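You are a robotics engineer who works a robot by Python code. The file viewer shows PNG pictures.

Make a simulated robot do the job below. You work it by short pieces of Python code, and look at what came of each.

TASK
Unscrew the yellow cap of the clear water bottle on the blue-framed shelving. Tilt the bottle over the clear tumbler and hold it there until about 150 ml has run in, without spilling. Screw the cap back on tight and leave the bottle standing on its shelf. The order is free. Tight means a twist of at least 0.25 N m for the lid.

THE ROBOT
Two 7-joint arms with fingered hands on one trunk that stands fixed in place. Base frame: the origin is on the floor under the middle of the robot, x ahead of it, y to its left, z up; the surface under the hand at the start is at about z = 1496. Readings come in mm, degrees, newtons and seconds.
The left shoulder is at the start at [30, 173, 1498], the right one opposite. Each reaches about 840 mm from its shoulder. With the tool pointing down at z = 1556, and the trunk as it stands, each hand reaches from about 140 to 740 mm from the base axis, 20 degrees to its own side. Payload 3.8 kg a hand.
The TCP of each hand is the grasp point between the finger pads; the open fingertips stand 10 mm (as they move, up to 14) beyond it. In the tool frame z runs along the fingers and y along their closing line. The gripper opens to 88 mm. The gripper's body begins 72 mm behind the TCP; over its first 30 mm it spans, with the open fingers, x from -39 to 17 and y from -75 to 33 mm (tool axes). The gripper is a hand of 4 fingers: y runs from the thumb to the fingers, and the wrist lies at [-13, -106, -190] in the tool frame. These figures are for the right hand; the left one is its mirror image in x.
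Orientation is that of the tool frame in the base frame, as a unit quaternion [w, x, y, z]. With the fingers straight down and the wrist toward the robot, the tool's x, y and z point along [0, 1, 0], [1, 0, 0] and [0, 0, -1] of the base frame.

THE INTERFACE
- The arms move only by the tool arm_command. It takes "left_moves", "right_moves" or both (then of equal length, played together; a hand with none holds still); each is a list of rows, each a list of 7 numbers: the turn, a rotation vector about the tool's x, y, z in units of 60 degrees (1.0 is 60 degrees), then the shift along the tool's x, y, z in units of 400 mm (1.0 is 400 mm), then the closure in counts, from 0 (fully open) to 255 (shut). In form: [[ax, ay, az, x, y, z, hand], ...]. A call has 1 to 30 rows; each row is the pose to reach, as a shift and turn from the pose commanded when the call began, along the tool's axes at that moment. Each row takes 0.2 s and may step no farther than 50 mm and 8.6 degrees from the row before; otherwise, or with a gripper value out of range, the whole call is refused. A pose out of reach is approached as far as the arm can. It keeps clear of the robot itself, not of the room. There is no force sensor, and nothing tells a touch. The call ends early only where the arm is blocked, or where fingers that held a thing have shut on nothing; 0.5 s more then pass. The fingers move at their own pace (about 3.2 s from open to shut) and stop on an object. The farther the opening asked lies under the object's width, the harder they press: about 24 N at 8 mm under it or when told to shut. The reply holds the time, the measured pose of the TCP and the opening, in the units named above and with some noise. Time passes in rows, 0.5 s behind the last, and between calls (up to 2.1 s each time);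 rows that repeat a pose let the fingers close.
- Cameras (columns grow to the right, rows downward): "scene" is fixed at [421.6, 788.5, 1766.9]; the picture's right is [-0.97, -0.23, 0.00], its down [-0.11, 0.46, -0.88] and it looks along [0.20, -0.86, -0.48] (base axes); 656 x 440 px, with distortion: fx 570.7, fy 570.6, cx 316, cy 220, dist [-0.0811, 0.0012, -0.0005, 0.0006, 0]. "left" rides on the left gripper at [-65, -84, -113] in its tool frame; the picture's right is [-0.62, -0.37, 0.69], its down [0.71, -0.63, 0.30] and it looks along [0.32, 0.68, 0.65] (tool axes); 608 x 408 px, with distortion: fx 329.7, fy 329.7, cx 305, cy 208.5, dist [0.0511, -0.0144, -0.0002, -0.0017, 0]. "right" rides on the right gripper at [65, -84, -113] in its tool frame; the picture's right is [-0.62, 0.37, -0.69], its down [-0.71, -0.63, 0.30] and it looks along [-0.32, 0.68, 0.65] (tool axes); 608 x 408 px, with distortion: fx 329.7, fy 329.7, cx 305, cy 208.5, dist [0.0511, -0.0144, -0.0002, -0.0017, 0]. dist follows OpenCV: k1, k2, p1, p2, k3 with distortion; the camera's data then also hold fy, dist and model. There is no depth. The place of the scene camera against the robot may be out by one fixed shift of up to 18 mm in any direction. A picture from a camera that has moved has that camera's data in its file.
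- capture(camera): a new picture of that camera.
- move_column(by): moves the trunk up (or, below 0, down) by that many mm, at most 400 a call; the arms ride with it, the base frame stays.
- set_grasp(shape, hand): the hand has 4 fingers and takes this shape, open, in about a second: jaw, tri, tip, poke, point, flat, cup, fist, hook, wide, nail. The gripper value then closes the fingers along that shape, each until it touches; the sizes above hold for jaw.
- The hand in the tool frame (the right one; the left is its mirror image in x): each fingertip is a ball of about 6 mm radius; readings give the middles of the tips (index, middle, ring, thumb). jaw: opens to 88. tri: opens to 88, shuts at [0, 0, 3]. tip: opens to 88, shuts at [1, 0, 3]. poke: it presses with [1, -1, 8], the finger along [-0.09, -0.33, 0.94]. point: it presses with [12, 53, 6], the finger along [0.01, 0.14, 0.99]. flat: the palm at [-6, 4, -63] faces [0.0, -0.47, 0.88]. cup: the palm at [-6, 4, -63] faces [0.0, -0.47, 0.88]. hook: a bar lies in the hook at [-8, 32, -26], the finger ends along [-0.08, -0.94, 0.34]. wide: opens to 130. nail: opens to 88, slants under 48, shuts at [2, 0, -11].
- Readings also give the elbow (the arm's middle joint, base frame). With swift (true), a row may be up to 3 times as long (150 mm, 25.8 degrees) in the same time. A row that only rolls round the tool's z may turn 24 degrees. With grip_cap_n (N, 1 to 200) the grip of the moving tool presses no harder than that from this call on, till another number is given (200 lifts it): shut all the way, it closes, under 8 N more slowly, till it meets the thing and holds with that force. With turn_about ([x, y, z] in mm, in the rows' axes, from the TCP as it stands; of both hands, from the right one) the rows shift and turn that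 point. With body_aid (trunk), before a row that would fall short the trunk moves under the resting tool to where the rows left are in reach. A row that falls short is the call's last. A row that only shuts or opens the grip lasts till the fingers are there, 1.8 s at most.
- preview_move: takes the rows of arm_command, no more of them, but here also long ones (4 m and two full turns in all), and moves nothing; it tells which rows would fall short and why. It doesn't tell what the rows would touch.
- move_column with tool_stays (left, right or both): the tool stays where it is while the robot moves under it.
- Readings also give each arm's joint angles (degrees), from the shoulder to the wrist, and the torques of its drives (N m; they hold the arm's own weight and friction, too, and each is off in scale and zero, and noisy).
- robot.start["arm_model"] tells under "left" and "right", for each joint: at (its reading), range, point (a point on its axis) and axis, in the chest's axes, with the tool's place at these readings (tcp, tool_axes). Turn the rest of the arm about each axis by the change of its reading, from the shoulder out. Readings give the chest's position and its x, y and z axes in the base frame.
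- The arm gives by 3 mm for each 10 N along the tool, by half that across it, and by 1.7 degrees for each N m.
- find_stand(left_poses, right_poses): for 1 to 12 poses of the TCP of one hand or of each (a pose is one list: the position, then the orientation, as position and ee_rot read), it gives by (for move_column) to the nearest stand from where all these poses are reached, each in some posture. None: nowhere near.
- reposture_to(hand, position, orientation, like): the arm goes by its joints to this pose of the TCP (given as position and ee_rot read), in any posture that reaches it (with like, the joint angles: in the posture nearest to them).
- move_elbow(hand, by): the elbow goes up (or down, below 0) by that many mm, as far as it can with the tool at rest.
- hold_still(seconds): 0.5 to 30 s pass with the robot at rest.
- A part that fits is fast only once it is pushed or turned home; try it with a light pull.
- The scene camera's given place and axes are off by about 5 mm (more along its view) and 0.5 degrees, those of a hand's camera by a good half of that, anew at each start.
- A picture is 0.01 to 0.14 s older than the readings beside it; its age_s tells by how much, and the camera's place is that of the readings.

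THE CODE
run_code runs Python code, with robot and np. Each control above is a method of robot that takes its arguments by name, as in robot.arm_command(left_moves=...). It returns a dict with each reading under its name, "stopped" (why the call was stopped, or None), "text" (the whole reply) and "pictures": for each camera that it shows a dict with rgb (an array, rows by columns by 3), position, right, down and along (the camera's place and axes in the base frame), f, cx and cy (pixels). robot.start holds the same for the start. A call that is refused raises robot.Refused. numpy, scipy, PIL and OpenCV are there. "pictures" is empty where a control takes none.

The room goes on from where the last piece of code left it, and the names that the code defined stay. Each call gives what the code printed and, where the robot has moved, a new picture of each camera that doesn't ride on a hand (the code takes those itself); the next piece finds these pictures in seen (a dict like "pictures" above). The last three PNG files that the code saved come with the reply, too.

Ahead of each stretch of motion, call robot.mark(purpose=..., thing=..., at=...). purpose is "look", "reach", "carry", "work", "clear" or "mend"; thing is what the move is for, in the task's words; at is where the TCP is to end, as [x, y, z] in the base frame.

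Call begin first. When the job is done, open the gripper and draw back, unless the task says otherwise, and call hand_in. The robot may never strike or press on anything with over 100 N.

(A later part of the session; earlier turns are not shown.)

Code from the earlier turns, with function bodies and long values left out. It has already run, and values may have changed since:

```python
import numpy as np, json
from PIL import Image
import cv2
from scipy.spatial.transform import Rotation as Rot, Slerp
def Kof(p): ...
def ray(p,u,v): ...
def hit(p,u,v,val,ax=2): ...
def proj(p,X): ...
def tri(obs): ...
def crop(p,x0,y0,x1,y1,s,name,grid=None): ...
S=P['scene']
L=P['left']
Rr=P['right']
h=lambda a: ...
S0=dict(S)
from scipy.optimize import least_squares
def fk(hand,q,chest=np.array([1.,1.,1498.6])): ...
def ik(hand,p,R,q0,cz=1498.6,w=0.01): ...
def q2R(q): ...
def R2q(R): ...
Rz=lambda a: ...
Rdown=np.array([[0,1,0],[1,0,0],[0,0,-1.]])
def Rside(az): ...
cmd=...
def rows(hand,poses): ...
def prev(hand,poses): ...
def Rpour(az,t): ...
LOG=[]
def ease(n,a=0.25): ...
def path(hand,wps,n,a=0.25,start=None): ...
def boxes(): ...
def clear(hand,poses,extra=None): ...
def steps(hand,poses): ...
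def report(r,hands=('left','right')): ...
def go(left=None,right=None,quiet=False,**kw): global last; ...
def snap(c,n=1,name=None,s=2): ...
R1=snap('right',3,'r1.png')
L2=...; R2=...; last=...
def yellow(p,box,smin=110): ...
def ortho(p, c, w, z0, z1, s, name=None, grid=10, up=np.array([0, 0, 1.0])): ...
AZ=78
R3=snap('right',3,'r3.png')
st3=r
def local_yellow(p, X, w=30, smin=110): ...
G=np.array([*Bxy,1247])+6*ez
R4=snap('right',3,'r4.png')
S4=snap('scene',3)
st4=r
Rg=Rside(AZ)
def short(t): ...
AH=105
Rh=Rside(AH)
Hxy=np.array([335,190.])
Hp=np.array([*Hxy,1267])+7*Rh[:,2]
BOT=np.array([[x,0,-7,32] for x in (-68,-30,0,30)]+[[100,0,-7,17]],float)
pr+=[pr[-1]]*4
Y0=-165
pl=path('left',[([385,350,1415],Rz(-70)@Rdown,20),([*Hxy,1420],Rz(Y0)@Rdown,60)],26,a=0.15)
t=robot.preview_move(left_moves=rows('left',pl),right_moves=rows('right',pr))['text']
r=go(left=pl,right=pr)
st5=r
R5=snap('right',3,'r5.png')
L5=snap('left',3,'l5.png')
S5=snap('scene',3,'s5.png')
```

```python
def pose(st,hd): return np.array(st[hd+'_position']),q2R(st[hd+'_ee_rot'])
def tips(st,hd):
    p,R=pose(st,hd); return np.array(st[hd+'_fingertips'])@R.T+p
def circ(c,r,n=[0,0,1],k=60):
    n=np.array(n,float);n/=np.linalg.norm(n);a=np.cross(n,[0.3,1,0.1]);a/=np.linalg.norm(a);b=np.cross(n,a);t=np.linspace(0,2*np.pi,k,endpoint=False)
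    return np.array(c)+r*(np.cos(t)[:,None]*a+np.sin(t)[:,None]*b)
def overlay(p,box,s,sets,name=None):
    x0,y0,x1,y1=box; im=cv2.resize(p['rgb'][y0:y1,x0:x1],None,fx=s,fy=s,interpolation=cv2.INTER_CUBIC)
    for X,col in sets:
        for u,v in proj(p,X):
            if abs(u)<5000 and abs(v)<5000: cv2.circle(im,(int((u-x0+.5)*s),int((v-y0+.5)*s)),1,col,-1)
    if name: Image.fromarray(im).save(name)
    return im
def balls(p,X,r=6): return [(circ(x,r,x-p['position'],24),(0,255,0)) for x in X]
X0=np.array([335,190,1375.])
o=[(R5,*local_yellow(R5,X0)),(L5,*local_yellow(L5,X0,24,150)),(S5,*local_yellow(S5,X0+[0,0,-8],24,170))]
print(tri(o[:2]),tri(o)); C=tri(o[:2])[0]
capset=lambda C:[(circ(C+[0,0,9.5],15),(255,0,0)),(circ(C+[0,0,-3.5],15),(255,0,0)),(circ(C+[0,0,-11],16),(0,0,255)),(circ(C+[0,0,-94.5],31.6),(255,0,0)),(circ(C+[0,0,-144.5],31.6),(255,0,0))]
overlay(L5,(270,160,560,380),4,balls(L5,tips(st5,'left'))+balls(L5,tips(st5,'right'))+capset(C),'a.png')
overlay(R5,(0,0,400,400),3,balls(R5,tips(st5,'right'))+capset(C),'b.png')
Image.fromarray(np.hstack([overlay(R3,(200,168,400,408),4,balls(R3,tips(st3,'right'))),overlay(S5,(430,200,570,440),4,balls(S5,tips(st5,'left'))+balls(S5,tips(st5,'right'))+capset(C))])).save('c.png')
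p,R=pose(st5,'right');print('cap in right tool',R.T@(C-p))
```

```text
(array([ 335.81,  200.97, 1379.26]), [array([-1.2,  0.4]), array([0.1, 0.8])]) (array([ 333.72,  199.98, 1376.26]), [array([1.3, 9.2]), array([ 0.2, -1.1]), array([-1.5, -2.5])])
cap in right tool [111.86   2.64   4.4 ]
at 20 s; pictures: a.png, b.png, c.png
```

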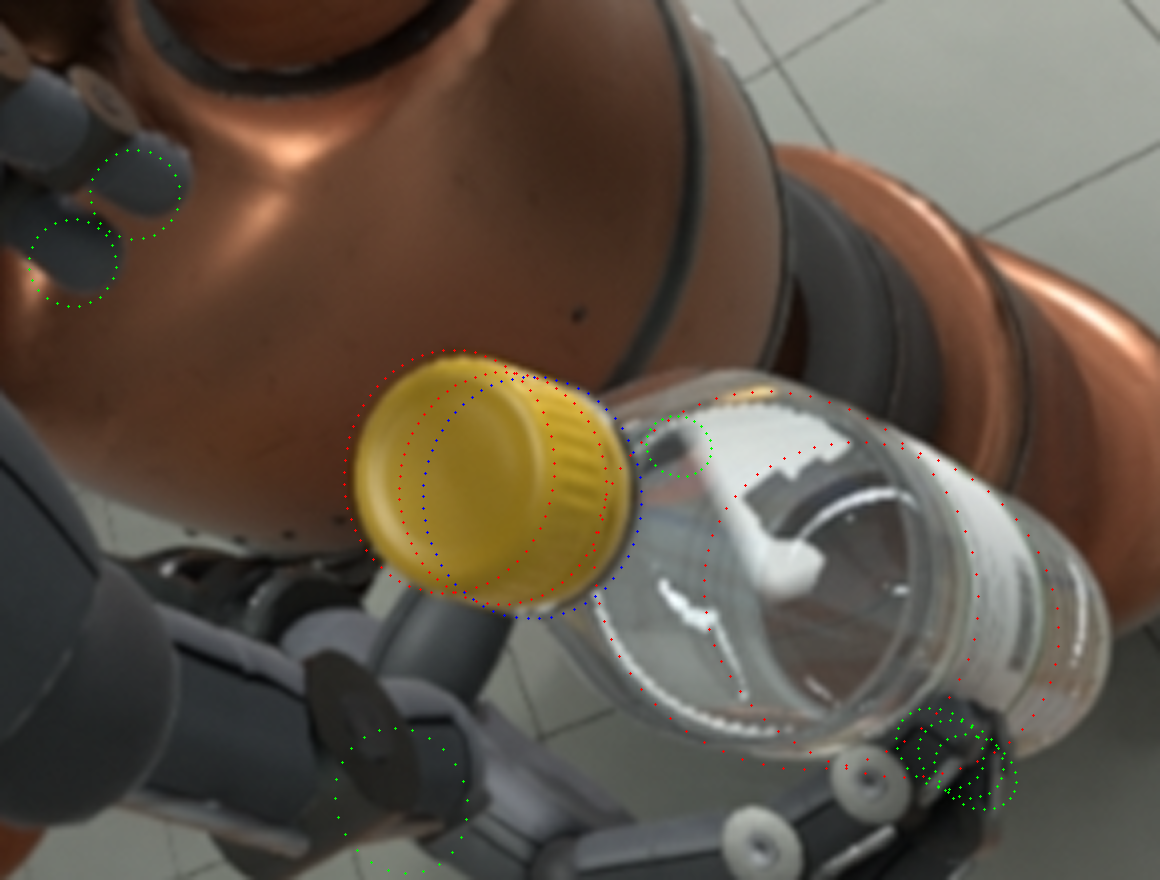

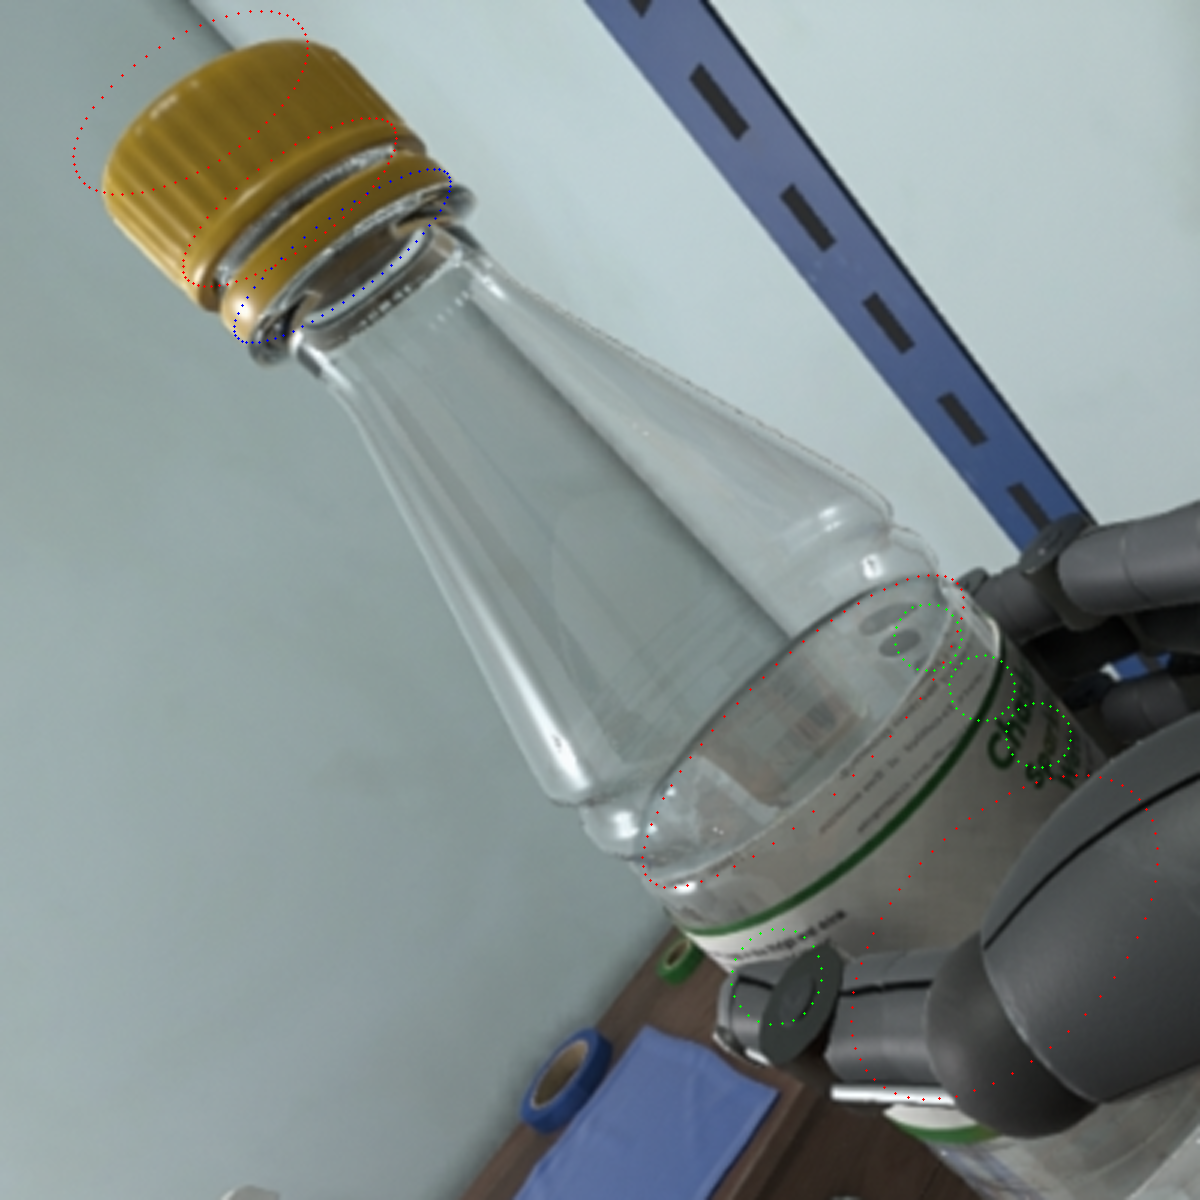

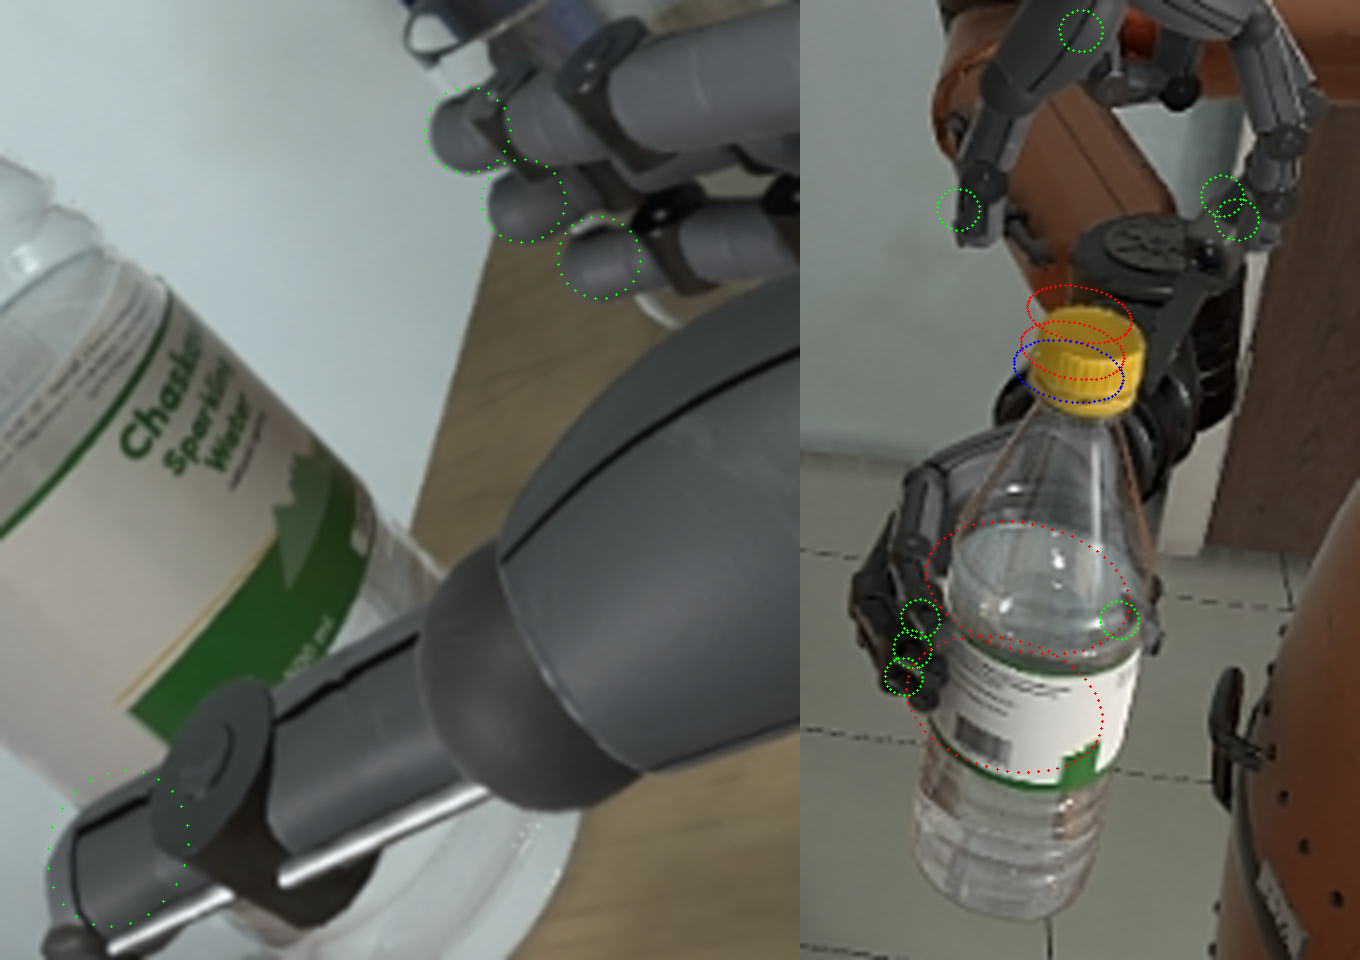

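```python
def darkc(p,u,v,w=14):
    g=p['rgb'][...,2].astype(float);u0,v0=int(round(u)),int(round(v));x0,y0=max(0,u0-w),max(0,v0-w)
    sub=cv2.resize(g[y0:v0+w+1,x0:u0+w+1],None,fx=4,fy=4,interpolation=cv2.INTER_LINEAR);c=sub[(v0-y0)*4+2,(u0-x0)*4+2]
    n,lab=cv2.connectedComponents((sub<c+0.5*(np.median(sub[sub>c+25])-c).clip(0,75)).astype(np.uint8));ys,xs=np.nonzero(lab==lab[(v0-y0)*4+2,(u0-x0)*4+2])
    a,b=x0+(xs.mean()+.5)/4-.5,y0+(ys.mean()+.5)/4-.5
    return (a,b) if np.hypot(a-u,b-v)<1.5 else (u,v)
HO=[('left',L,[(929,168),(975,233),(1012,286),(1042,327),(1067,362),(1088,391),(1106,416)]),('right',R1,[(293,425),(347,475),(397,521),(443,563),(487,603),(528,641)]),('right',R2,[(66,223),(139,289),(206,348),(267,403),(323,453),(375,501),(424,546),(468,586),(511,625)]),('left',L2,[(904,134),(955,208),(996,264),(1028,311),(1055,348),(1078,379)]),('right',R5,[(479,67),(539,147),(592,216),(641,279)])]
holes=[]
for c,p,l in HO:
    zs=[]
    for u,v in l:
        u,v=darkc(p,h(u),h(v),18);o,d=ray(p,u,v);t=(np.array([496.5,307])-o[:2])@d[:2]/(d[:2]@d[:2]);zs.append((o+t*d)[2]);holes.append([c,p,u,v,zs[-1]])
    print(c,np.round(zs))
crop(R4,350,55,530,200,7,'a.png',10)
Image.fromarray(np.hstack([ortho(R4,[585.6,284.4,0],45,1200,1375,5),ortho(R5,[335.6,189.5,21],45,1200,1375,5),ortho(L5,[335.6,198,21],45,1200,1375,5)])).save('b.png')
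crop(L5,260,170,420,380,5,'c.png',10)
```

```text
left [1453. 1414. 1375. 1337. 1299. 1260. 1221.]
right [1458. 1420. 1382. 1345. 1307. 1269.]
right [1419. 1381. 1343. 1305. 1267. 1229. 1191. 1154. 1116.]
left [1300. 1262. 1224. 1185. 1147. 1109.]
right [1381. 1343. 1305. 1266.]
at 20 s; pictures: a.png, b.png, c.png
```

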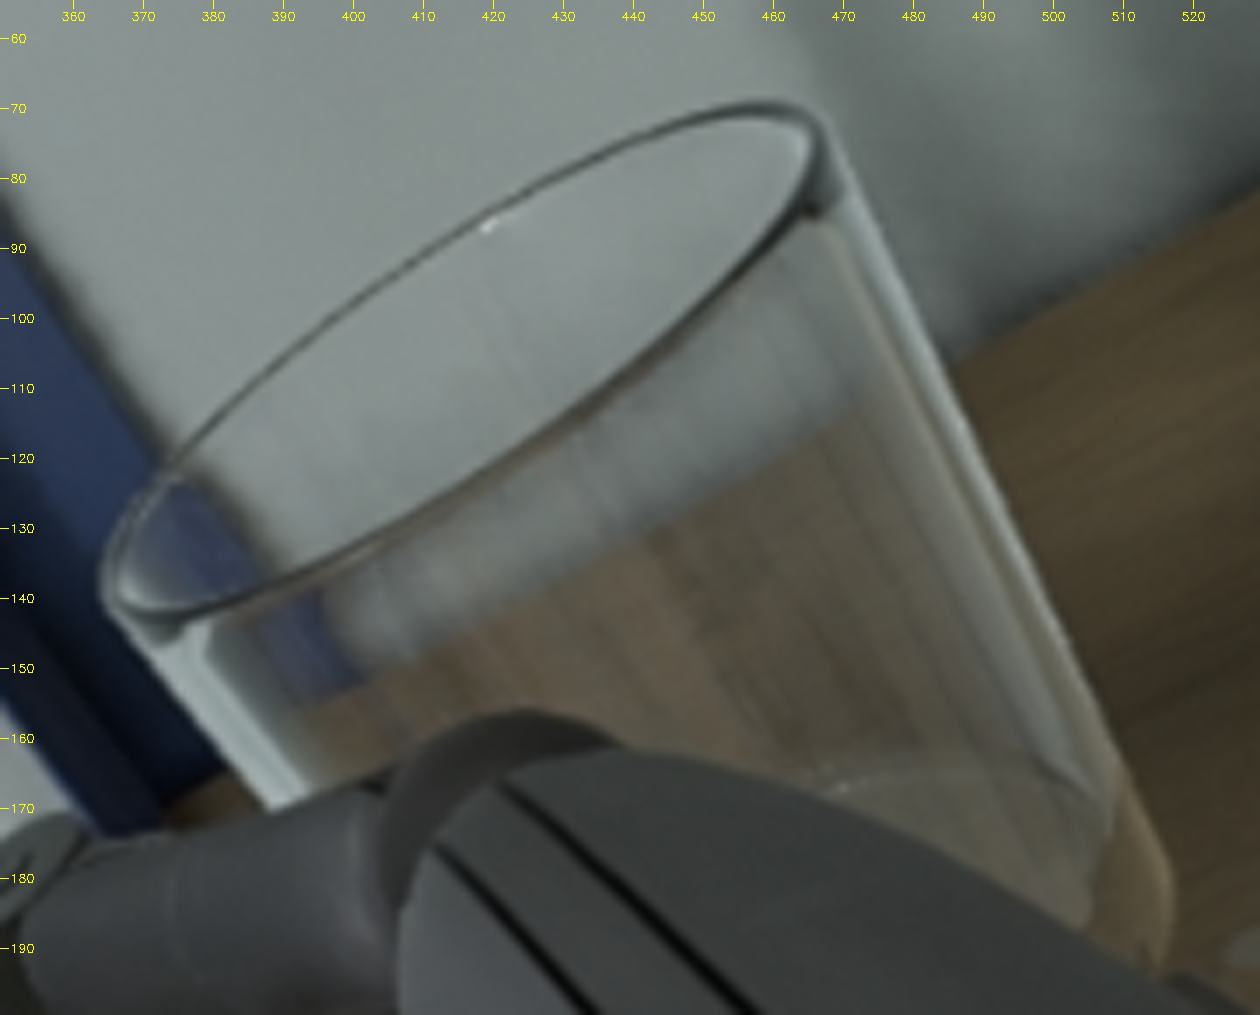

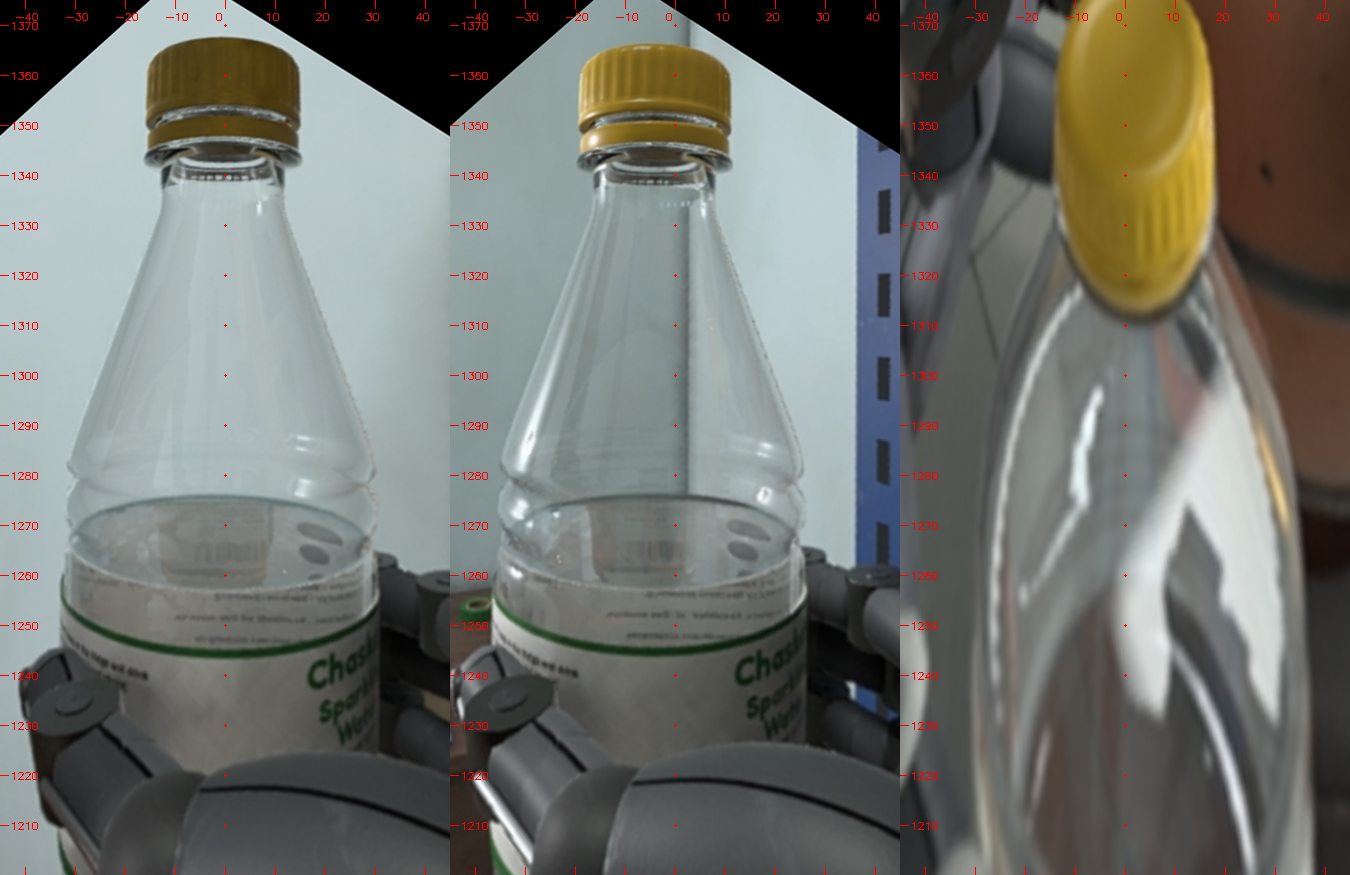

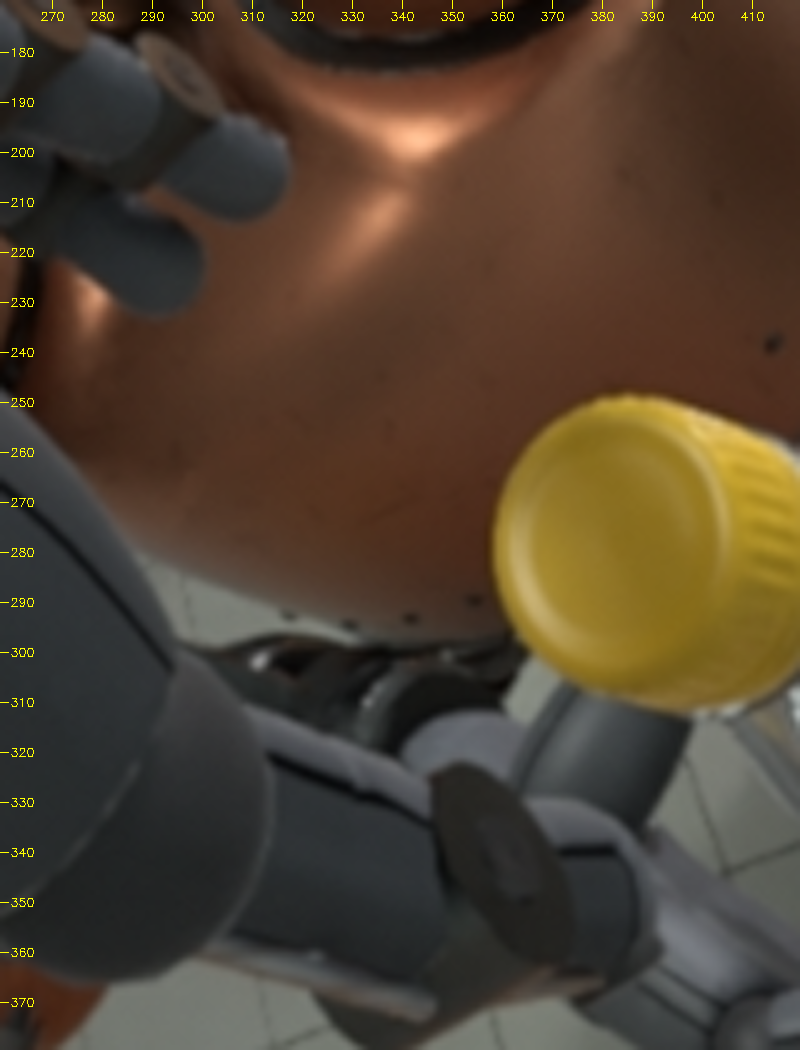

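```python
def corr(p,e,dp=None):
    M=np.array([p['right'],p['down'],p['along']]).T; M=Rot.from_matrix(M).as_matrix()
    q=dict(p); q['position']=p['position']+M@e[:3]+(0 if dp is None else dp); M2=M@Rot.from_rotvec(np.radians(e[3:6])).as_matrix()
    q['right'],q['down'],q['along']=M2.T; return q
tipobs=[]
for i,(u,v) in {0:(470,132),1:(528,203),2:(602,263)}.items(): tipobs.append(('right',R3,tips(st3,'right')[i],200+u/4-.5,168+v/4-.5,1.5))
tipobs.append(('right',R3,tips(st3,'right')[3],200+116/4-.5,168+868/4-.5,5))
for i,(u,v,s) in {0:(307,203.5,1.5),1:(290.3,222.7,1.5),3:(374,349,6)}.items(): tipobs.append(('left',L5,tips(st5,'left')[i],u,v,s))
for hd,i,u,v in [('left',3,978,228),('left',0,1258,234),('right',0,937,637),('right',2,920,692),('right',3,1140,638)]: tipobs.append(('scene',S5,tips(st5,hd)[i],430+(u-800)/4-.5,200+v/4-.5,1.2))
tipobs.append(('scene',S4,tips(st4,'right')[3],303,401,1.2))
rimobs=[('right',R4,[(350+u/7-.5,55+v/7-.5) for u,v in [(110,580),(175,465),(350,315),(560,178),(765,107),(815,150),(770,248),(600,392),(400,528),(175,615)]]),
 ('scene',S0,[(150+u/7-.5,300+v/7-.5) for u,v in [(100,365),(150,275),(220,232),(330,205),(440,232),(490,315),(450,395),(350,452),(250,463),(150,435)]]),
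 ('right',R3,[tuple(proj(R3,np.array([727.25,223.22,1270-v/6])+((u-660)/6-55)*np.cross((lambda d:d/np.linalg.norm(d))(np.r_[np.array([727.25,223.22])-R3['position'][:2],0]),[0,0,1]))[0]) for u,v in [(750,187),(850,133),(990,120),(1130,140),(1212,187),(1130,234),(990,248),(850,238)]]),
 ('right',R2,[tuple(proj(R2,np.array([727.25,223.22,1270-v/6])+((u)/6-55)*np.cross((lambda d:d/np.linalg.norm(d))(np.r_[np.array([727.25,223.22])-R2['position'][:2],0]),[0,0,1]))[0]) for u,v in [(95,180),(200,152),(480,155),(553,180),(480,200),(200,202)]])]
def circ_res(p,c,r,uvs,n=[0,0,1]):
    Q=proj(p,circ(c,r,n,120));out=[]
    for uv in uvs:
        i=np.argmin(np.linalg.norm(Q-uv,axis=1));a,b=Q[i-1],Q[(i+1)%120];t=(b-a)/np.linalg.norm(b-a);d=np.array(uv)-Q[i];out.append(t[0]*d[1]-t[1]*d[0])
    return np.array(out)
cap0=[('right',p,*local_yellow(p,np.array([585,285,1355.]))) for p in (R1,R2,R3)]+[('scene',S0,274.41,322.98)]
cap4=[('right',R4,*local_yellow(R4,np.array([585,285,1355.]))),('scene',S4,*yellow(S4,(255,303,293,340),170))]
cap5=[('right',R5,*local_yellow(R5,np.array([335,195,1375.]))),('left',L5,*local_yellow(L5,np.array([335,200,1377.]),24,150)),('scene',S5,*yellow(S5,(485,275,520,306),170))]
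print(cap4[1][2:],cap5[1][2:],cap5[2][2:])
tabs=[((677,261),(419,387)),((487,248),(609,182)),((698,244),(506,499)),((510,237),(651,254))]
pics=[L,L2,L5,Rr,R1,R2,R3,R4,R5]; pid={id(p):i for i,p in enumerate(pics)}
def unpack(x): return dict(left=x[0:6],right=x[6:12],scene=x[12:18]),x[18:22],x[22:26],x[26:29],x[29:32],x[32:35],x[35:47].reshape(4,3),x[47:].reshape(-1,6)
def res(x):
    E,hl,rim,c0,c4,c5,tb,dp=unpack(x);cache={}
    def cc(c,p):
        if id(p) not in cache: cache[id(p)]=corr(p,E[c]+(dp[pid[id(p)]] if id(p) in pid else 0))
        return cache[id(p)]
    o=[E['left']/[2,2,3,.3,.3,.3],E['right']/[2,2,3,.3,.3,.3],E['scene']/[10,10,12,.5,.5,.5],(dp/[.5,.5,.5,.12,.12,.12]).ravel(),(c4-c0)/[2,2,.3]]
    for c,p,X,u,v,s in tipobs: o.append((proj(cc(c,p),X)[0]-[u,v])/s)
    for c,p,u,v,z in holes: o.append((proj(cc(c,p),np.array([hl[0],hl[1],hl[2]-hl[3]*round((1455-z)/38.1)]))[0]-[u,v])/0.8)
    for c,p,uvs in rimobs: o.append(circ_res(cc(c,p),rim[:3],rim[3],uvs)/0.6)
    for X,ob in ((c0,cap0),(c4,cap4),(c5,cap5)):
        for c,p,u,v in ob: o.append((proj(cc(c,p),X)[0]-[u,v])/(0.5+0.5*p['f']/np.linalg.norm(X-p['position'])))
    for X,(a,b) in zip(tb,tabs): o+= [(proj(cc('scene',S),X)[0]-h(np.array(a)))/1,(proj(cc('right',Rr),X)[0]-h(np.array(b)))/1.5]
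    return np.concatenate(o)
x0=np.r_[np.zeros(18),496.5,307,1456,38.1,727,223,1239,38,585,285,1355,585,285,1355,335,195,1375,565,31,1495,707,33,1495,558,-9,1495,701,-1,1495,np.zeros(54)]
sol=least_squares(res,x0,diff_step=None,x_scale=1.0,loss='soft_l1',f_scale=2)
E,hl,rim,c0,c4,c5,tb,dp=unpack(sol.x); sd=np.sqrt(np.diag(np.linalg.inv(sol.jac.T@sol.jac)))
print(E,hl,'rim',rim,'c0',c0,'c4',c4,'c5',c5,sep='\n');print('rms',np.sqrt(np.mean(sol.fun**2)),sd[:35]);print(dp)
for st,c in ((st4,c4),(st5,c5)):
    p,R=pose(st,'right');print('cap in right tool',R.T@(c-p))
for c,p,u,v in cap5: print(c,proj(corr(p,E[c]),c5)[0]-[u,v])
```

```text
(275.52290950744555, 322.3258877434135) (np.float64(389.9546846959021), np.float64(278.88587828965143)) (501.58740157480315, 289.0370078740157)
{'left': array([-1.83,  1.48,  0.87, -0.2 , -0.14, -0.04]), 'right': array([-0.57, -0.41,  3.  , -0.06,  0.19, -0.18]), 'scene': array([-1.27, -3.33,  5.87,  0.18, -0.11,  0.32])}
[ 494.51  310.45 1455.45   37.95]
rim
[ 732.27  227.24 1238.76   38.54]
c0
[ 589.09  287.94 1354.35]
c4
[ 588.19  287.25 1354.51]
c5
[ 335.3   196.63 1376.04]
rms 0.4064109592849551 [0.85 0.98 1.58 0.26 0.16 0.21 0.8  0.72 1.01 0.15 0.18 0.13 4.68 3.48 2.17 0.26 0.35 0.13 0.93 0.99 0.83 0.13 1.27 0.73 0.71 0.24 1.05 1.25 0.81 1.13 1.14
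 0.84 0.81 1.44 1.26]
[[-0.08  0.12  0.15 -0.02 -0.07  0.01]
 [-0.26 -0.11 -0.05 -0.    0.01 -0.02]
 [ 0.23  0.08 -0.07 -0.01  0.04  0.01]
 [-0.13  0.07  0.04 -0.03 -0.04 -0.01]
 [ 0.18  0.1   0.   -0.03  0.07 -0.04]
 [ 0.02 -0.02 -0.26 -0.   -0.    0.06]
 [-0.18 -0.02 -0.01 -0.01 -0.01 -0.02]
 [-0.14  0.02  0.36  0.01 -0.05 -0.05]
 [ 0.22 -0.17 -0.06  0.05  0.07  0.03]]
cap in right tool [108.4    2.54  -1.38]
cap in right tool [108.64   1.04   0.33]
right [ 1.08 -1.02]
left [1.   0.78]
scene [0.53 0.02]
at 20 s; pictures: none, as the robot has not moved
```

```python
E0={k:v.copy() for k,v in E.items()}
def csnap(c,n=3,name=None): return corr(snap(c,n,name),E0[c])
CP=np.array([335.3,196.4,1381.0])
robot.mark(purpose='reach',thing='yellow cap',at=CP.tolist())
pl=path('left',[(CP,Rz(Y0)@Rdown,120)],5,a=0.35)
r=go(left=pl); print(r['left_fingertips']); report(r,['right']); st6=r
R6=csnap('right');L6=csnap('left');S6=csnap('scene')
def trio(R_,L_,S_,name,sets=[]):
    Image.fromarray(np.hstack([overlay(R_,(0,0,210,180),3,sets),overlay(L_,(250,180,430,360),3,sets),overlay(S_,(465,240,540,330),6,sets)])).save(name)
trio(R6,L6,S6,'a.png')
trio(R6,L6,S6,'b.png',[(circ(CP+[0,0,4.5],15.3),(255,0,0)),(circ(CP+[0,0,-9],15.3),(255,0,0))])
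```

```text
t 21.7 stopped None chest [1.0, 0.6, 1328.6]
left [334.6, 196.0, 1380.7] err [-0.7 -0.4 -0.3] [ 0.09 -0.07 -0.05] w 46.7 
   q [12.6, 16.3, 24.2, 93.5, -6.8, 108.1, -145.8] elbow [151.0, 286.9, 1606.2] 
   tau [-3.6, -9.15, 3.2, -4.24, 0.24, 0.42, 0.14]
[[-7.5, 30.1, 3.6], [6.8, 29.0, 3.3], [20.9, -5.6, -45.6], [0.2, -29.0, 3.1]]
t 21.7 stopped None chest [1.0, 0.6, 1328.6]
right [333.1, 196.6, 1267.0] err [-0.09 -0.16  0.  ] [ 0.13  0.31 -0.  ] w 49.2 
   q [35.2, 92.7, 64.2, 134.8, -11.3, -34.8, -5.8] elbow [313.0, -309.6, 1240.8] 
   tau [-5.48, -10.15, 10.26, 2.39, -0.89, 0.23, 0.22]
at 22 s; pictures: scene, a.png, b.png
```

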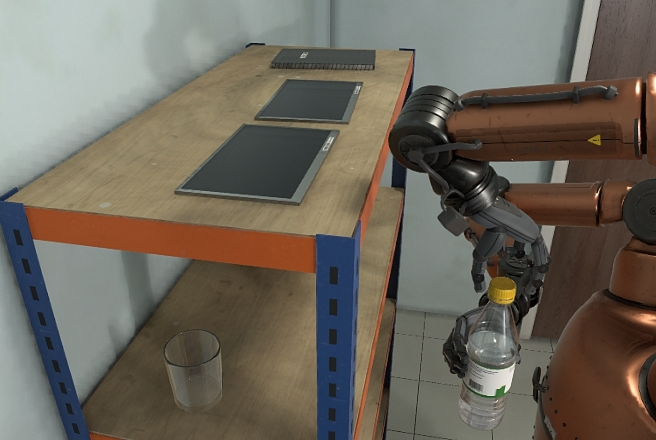

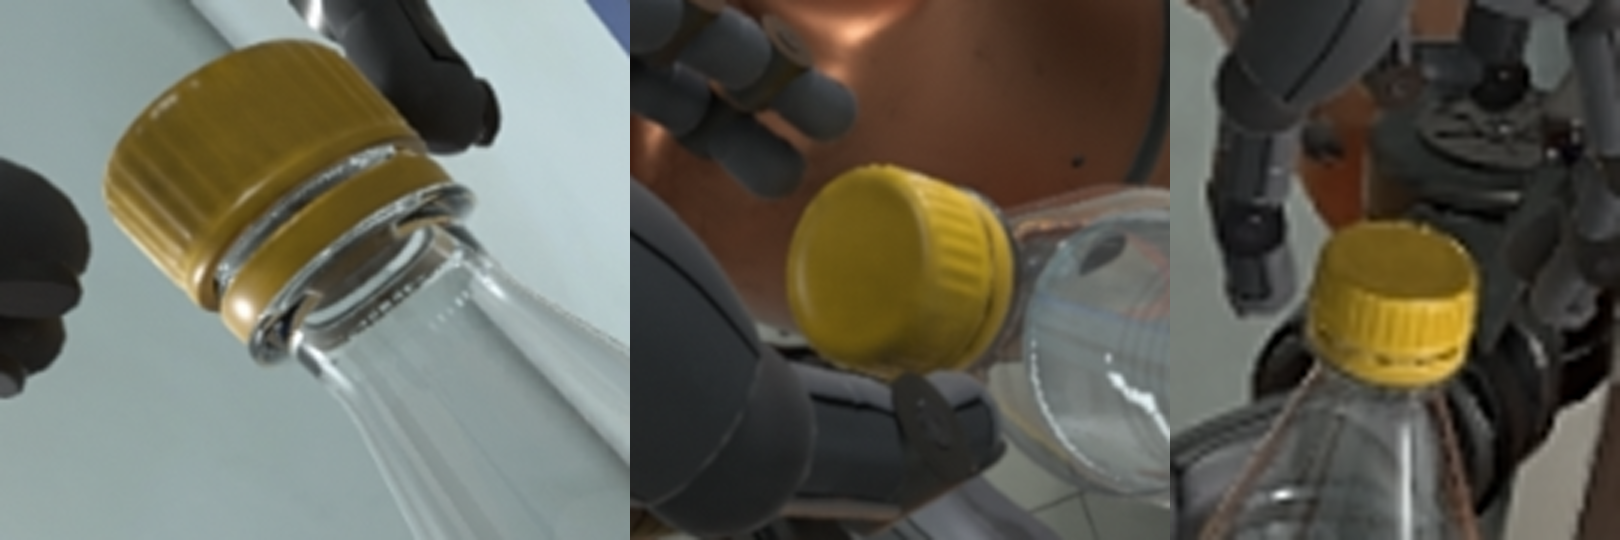

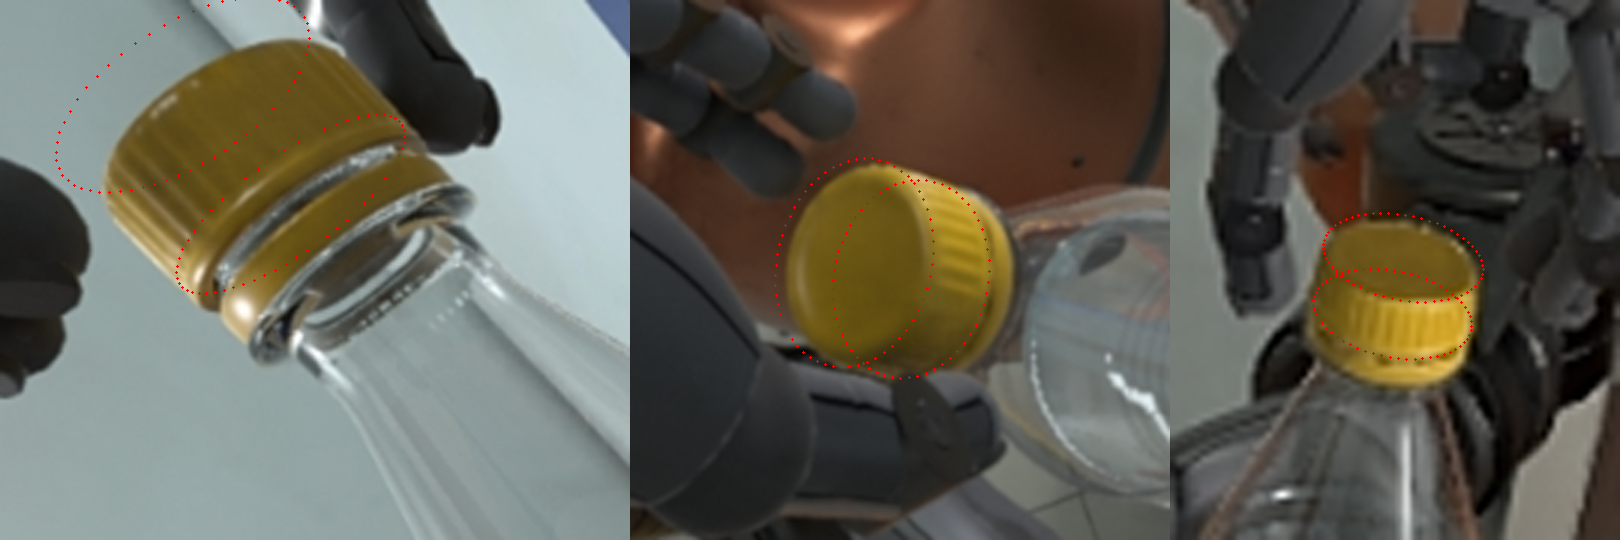

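```python
tp=tips(st6,'left')[[0,1,3]]
Image.fromarray(np.hstack([overlay(R6,(0,0,210,180),3,balls(R6,tp)),overlay(L6,(250,180,430,360),3,balls(L6,tp)),overlay(S6,(465,240,555,330),6,balls(S6,tp))])).save('a.png')
o=[(R6,*local_yellow(R6,c5)),(L6,*local_yellow(L6,c5,24,170)),(S6,*yellow(S6,(485,275,520,306),170))]
print(tri(o),tri(o[:2]))
```

```text
(array([ 335.56,  197.18, 1375.66]), [array([-2. ,  1.7]), array([0.5, 1.6]), array([-0.1, -0.3])]) (array([ 335.76,  197.29, 1376.  ]), [array([-2.4,  0.7]), array([0.4, 1.7])])
at 22 s; pictures: a.png
```

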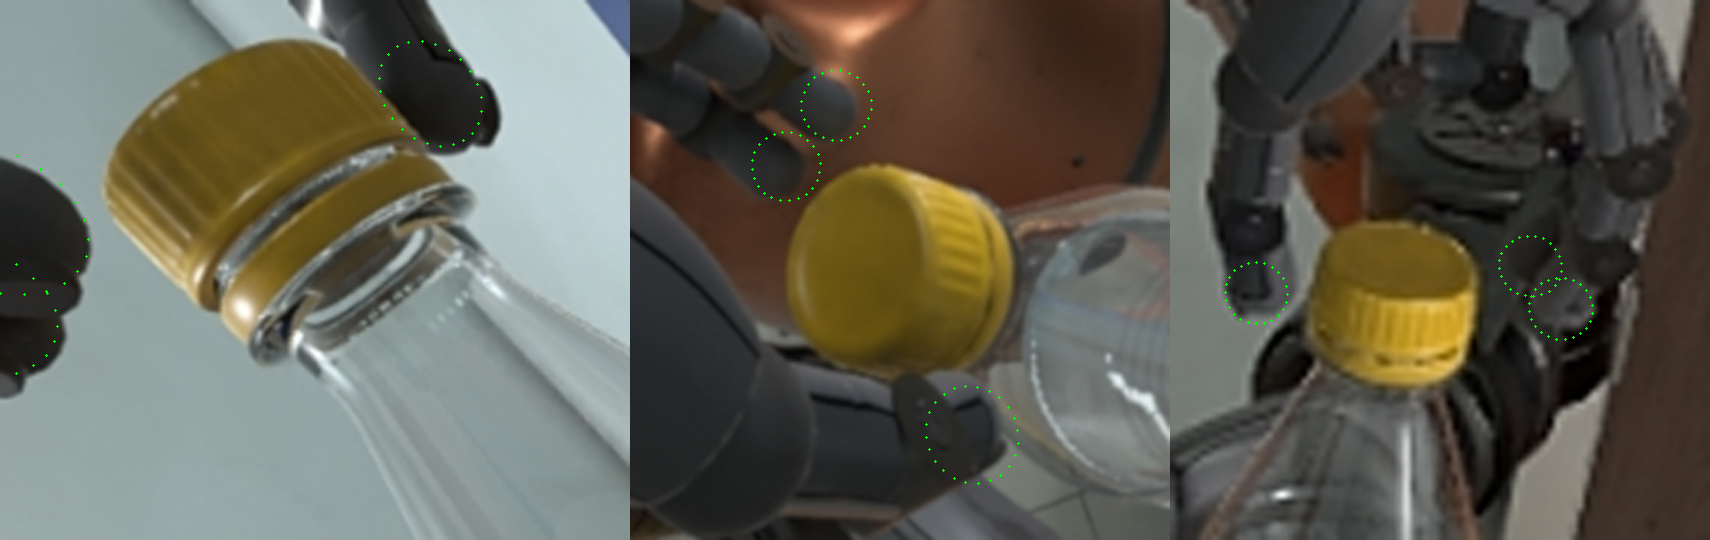

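```python
CP=np.array([335.9,196.9,1380.7])
robot.mark(purpose='work',thing='yellow cap',at=CP.tolist())
r=go(left=[(CP,Rz(Y0)@Rdown,120),(CP,Rz(Y0)@Rdown,255)]); print(r['left_fingertips']); report(r,['right']); st7=r
R7=csnap('right');L7=csnap('left');S7=csnap('scene'); trio(R7,L7,S7,'a.png')
PITCH=3.0
def twist(a0,a1,n,g=255,a=0.25,z0=None,aref=None):
    z0=CP if z0 is None else z0; aref=Y0 if aref is None else aref
    return [(z0+[0,0,PITCH*(t-aref)/360],Rz(t)@Rdown,g) for t in a0+(a1-a0)*ease(n,a)]
if 15<r['left_width']<33:
    r=go(left=twist(Y0,Y0+60,6)); print(r['left_fingertips']); report(r,['right']); st8=r
    R8=csnap('right',3,'c.png');L8=csnap('left');S8=csnap('scene'); trio(R8,L8,S8,'b.png')
```

```text
t 23.6 stopped None chest [0.1, -0.6, 1327.0]
left [334.8, 196.3, 1379.4] err [-1.1 -0.6 -1.3] [ 0.09 -0.07 -0.05] w 20.2 
   q [12.7, 16.4, 24.1, 93.4, -6.9, 108.2, -145.9] elbow [151.0, 286.9, 1606.2] 
   tau [-3.25, -9.68, 3.3, -4.42, 0.23, 0.57, 0.12]
[[-8.6, 15.9, 4.1], [7.3, 16.1, 3.4], [21.1, -6.0, -50.4], [-0.4, -19.8, 1.8]]
t 23.6 stopped None chest [0.1, -0.6, 1327.0]
right [333.1, 196.6, 1267.0] err [-0.09 -0.16  0.  ] [ 0.15  0.19 -0.12] w 48.9 
   q [35.2, 92.7, 64.2, 134.8, -11.4, -34.8, -5.9] elbow [313.0, -309.6, 1240.8] 
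   tau [-5.04, -9.71, 9.9, 2.22, -0.8, 0.2, 0.25]
t 25.3 stopped None chest [0.1, -0.6, 1327.0]
left [335.9, 197.3, 1380.4] err [ 0.   0.4 -0.8] [-0.08  0.24  0.05] w 17.9 
   q [19.4, 3.0, 14.6, 103.8, 14.4, 84.2, -110.8] elbow [82.8, 292.5, 1626.2] 
   tau [-2.28, -9.14, 2.65, -4.44, 0.61, 0.67, 0.17]
[[-8.5, 19.3, 4.1], [8.4, 11.2, 1.5], [21.4, -4.7, -54.9], [-13.4, -18.3, 1.7]]
t 25.3 stopped None chest [0.1, -0.6, 1327.0]
right [332.6, 196.6, 1267.5] err [-0.59 -0.16  0.5 ] [ 0.31 -0.13  0.11] w 48.0 
   q [35.3, 92.7, 64.2, 134.8, -11.6, -34.5, -6.0] elbow [309.6, -312.8, 1244.8] 
   tau [-4.59, -10.0, 8.97, 1.21, -0.52, -0.51, 0.36]
at 25 s; pictures: scene, a.png, c.png, b.png
```

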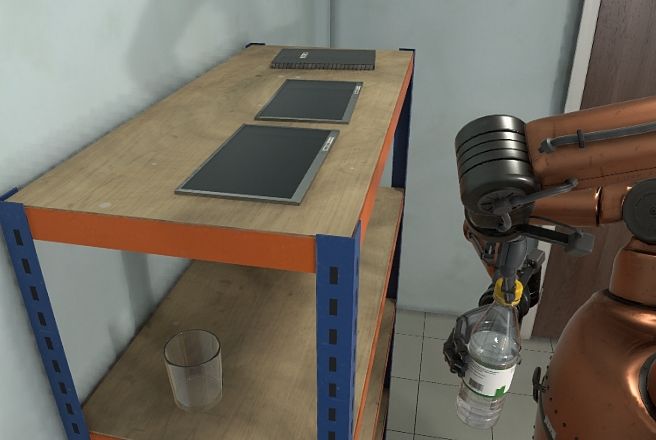

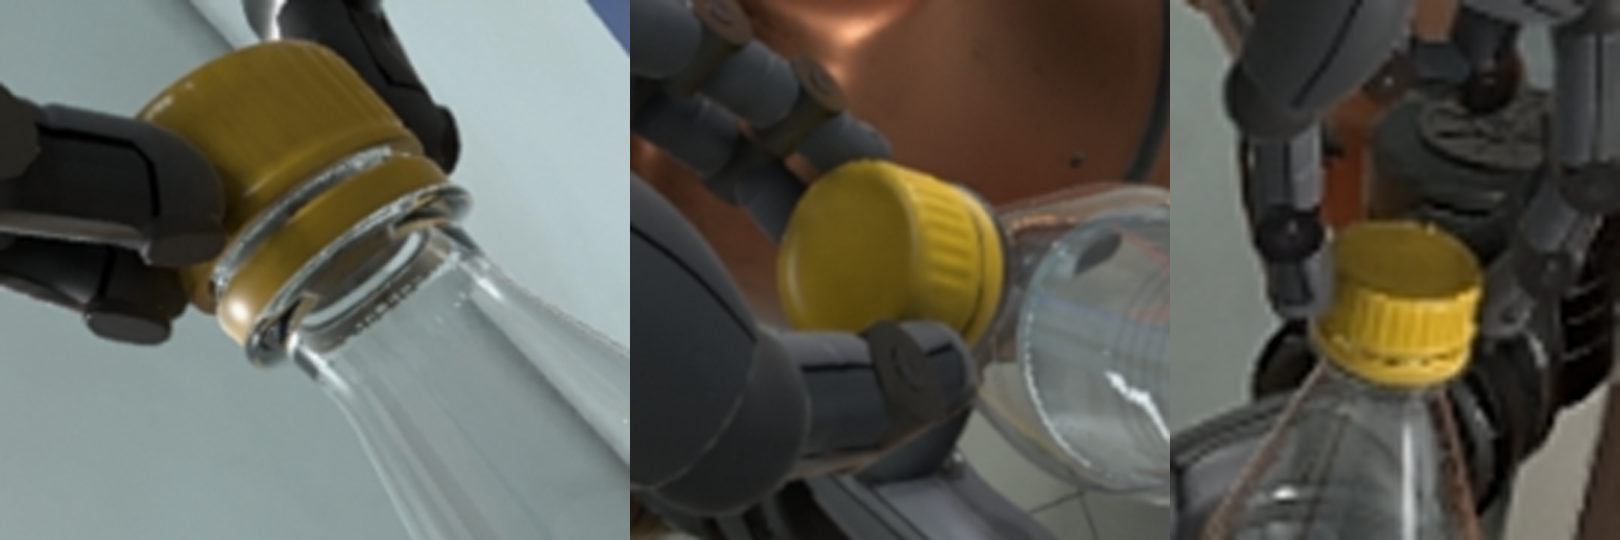

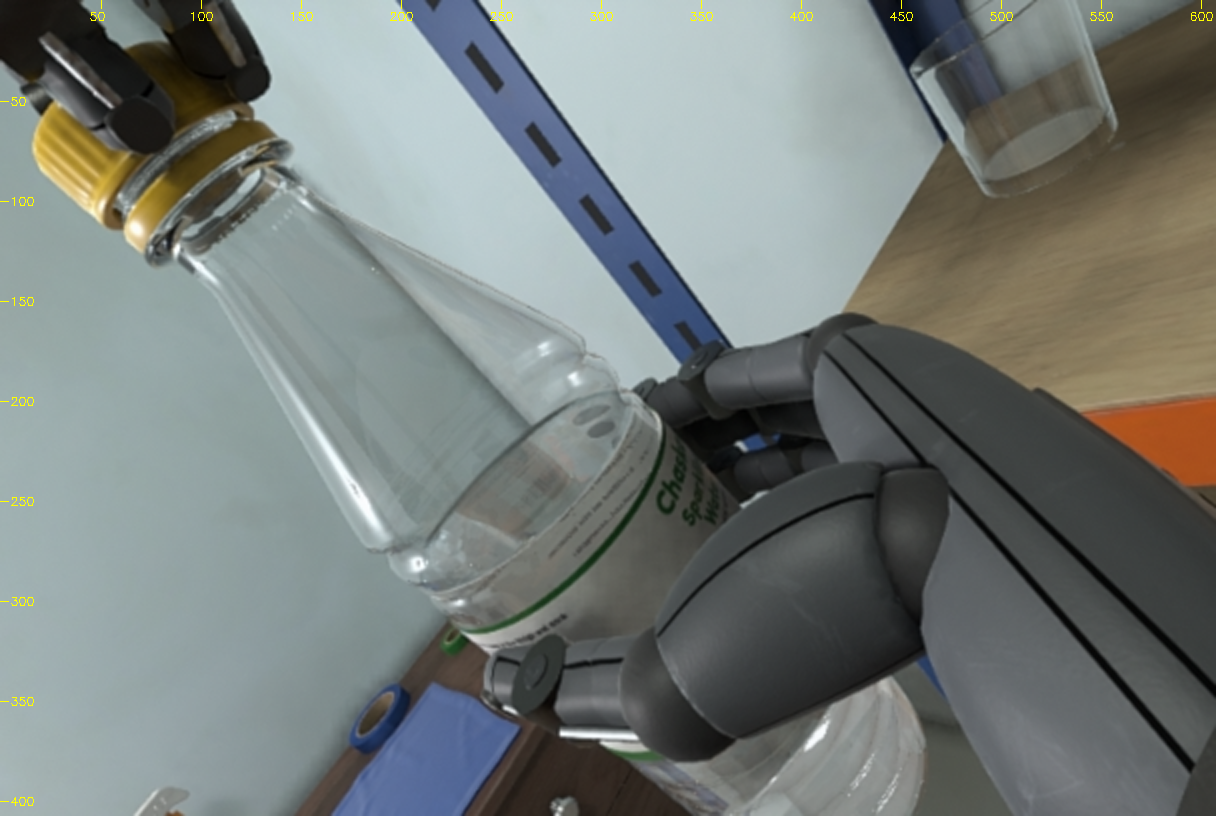

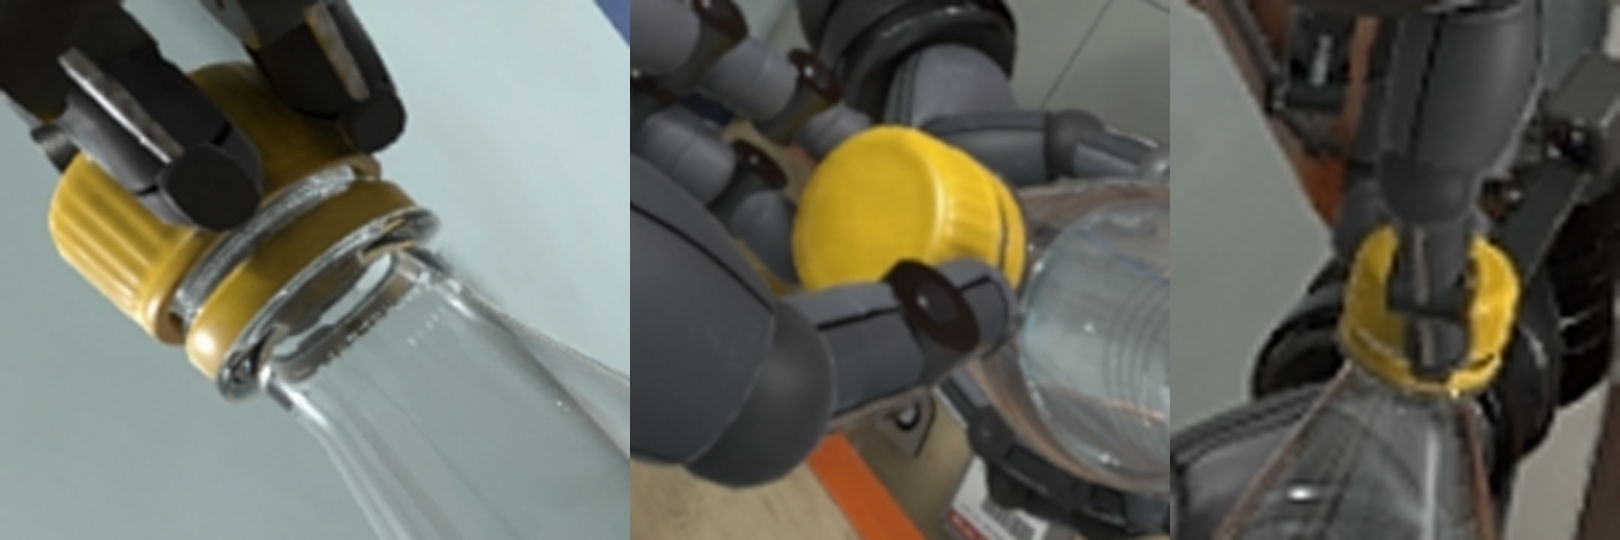

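```python
def capfix(R_,L_,X):
    return tri([(R_,*local_yellow(R_,X)),(L_,*local_yellow(L_,X,26,170))])
c7=capfix(R7,L7,c5);c8=capfix(R8,L8,c5+[-6,0,0]);print(c7,c8)
for st,c in ((st7,c7[0]),(st8,c8[0])):
    for hd in('left','right'):
        p,R=pose(st,hd);print(hd,R.T@(c-p))
Image.fromarray(np.hstack([ortho(R6,[c5[0],c5[1],0],24,1352,1392,11),ortho(R7,[*c7[0][:2],0],24,1352,1392,11),ortho(R8,[*c8[0][:2],0],24,1352,1392,11)])).save('a.png')
def jac(st,hd,X):
    _,_,pts,axs=fk(hd,st[hd+'_joint angles'],np.array(st['chest position']))
    return np.c_[np.cross(axs,(X-pts)/1000),axs]
print(np.round(jac(st8,'left',c8[0]),3));print(np.round(jac(st8,'right',c8[0]),3))
dt=np.array(st8['right_joint torques'])-np.mean([s['right_joint torques'] for s in (st5,st6,st7)],0);print(dt)
w=1/np.array([.4,.5,.3,.25,.06,.06,.03]);J=jac(st8,'right',c8[0])
print(np.linalg.lstsq((J*w[:,None])[:,[0,1,2,5]],dt*w,rcond=None)[0])
```

```text
(array([ 335.82,  198.47, 1376.57]), [array([-4.,  1.]), array([0.7, 2.9])]) (array([ 327.49,  195.38, 1376.65]), [array([-0.8,  6.5]), array([-4.3,  0.9])])
left [-1.83 -1.54  2.83]
right [109.57   2.83   1.48]
left [-7.61  4.02  3.78]
right [109.17  -4.85   0.65]
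[[-0.    0.28 -0.1  -0.    0.34  0.94]
 [ 0.05 -0.08 -0.27 -0.33  0.89 -0.32]
 [ 0.   -0.28  0.11 -0.05 -0.36 -0.93]
 [-0.27 -0.11 -0.22 -0.08  0.93 -0.35]
 [ 0.03 -0.2   0.1  -0.95  0.03  0.3 ]
 [-0.21 -0.    0.05 -0.15  0.81 -0.56]
 [-0.03 -0.01  0.01  0.16  0.58  0.8 ]]
[[ 0.36 -0.28 -0.1   0.    0.34 -0.94]
 [-0.07  0.06 -0.01  0.58  0.77  0.28]
 [ 0.06 -0.11  0.46  0.81 -0.53 -0.24]
 [-0.49 -0.02  0.14  0.29  0.    0.96]
 [ 0.11  0.03 -0.09 -0.22  0.97  0.06]
 [-0.21  0.04  0.02  0.09 -0.04  0.99]
 [ 0.11 -0.05  0.03  0.37  0.93  0.01]]
[ 0.8   0.26 -1.17 -1.22  0.31 -0.71  0.12]
[ 1.44 -0.54 -2.35 -0.31]
at 25 s; pictures: a.png
```

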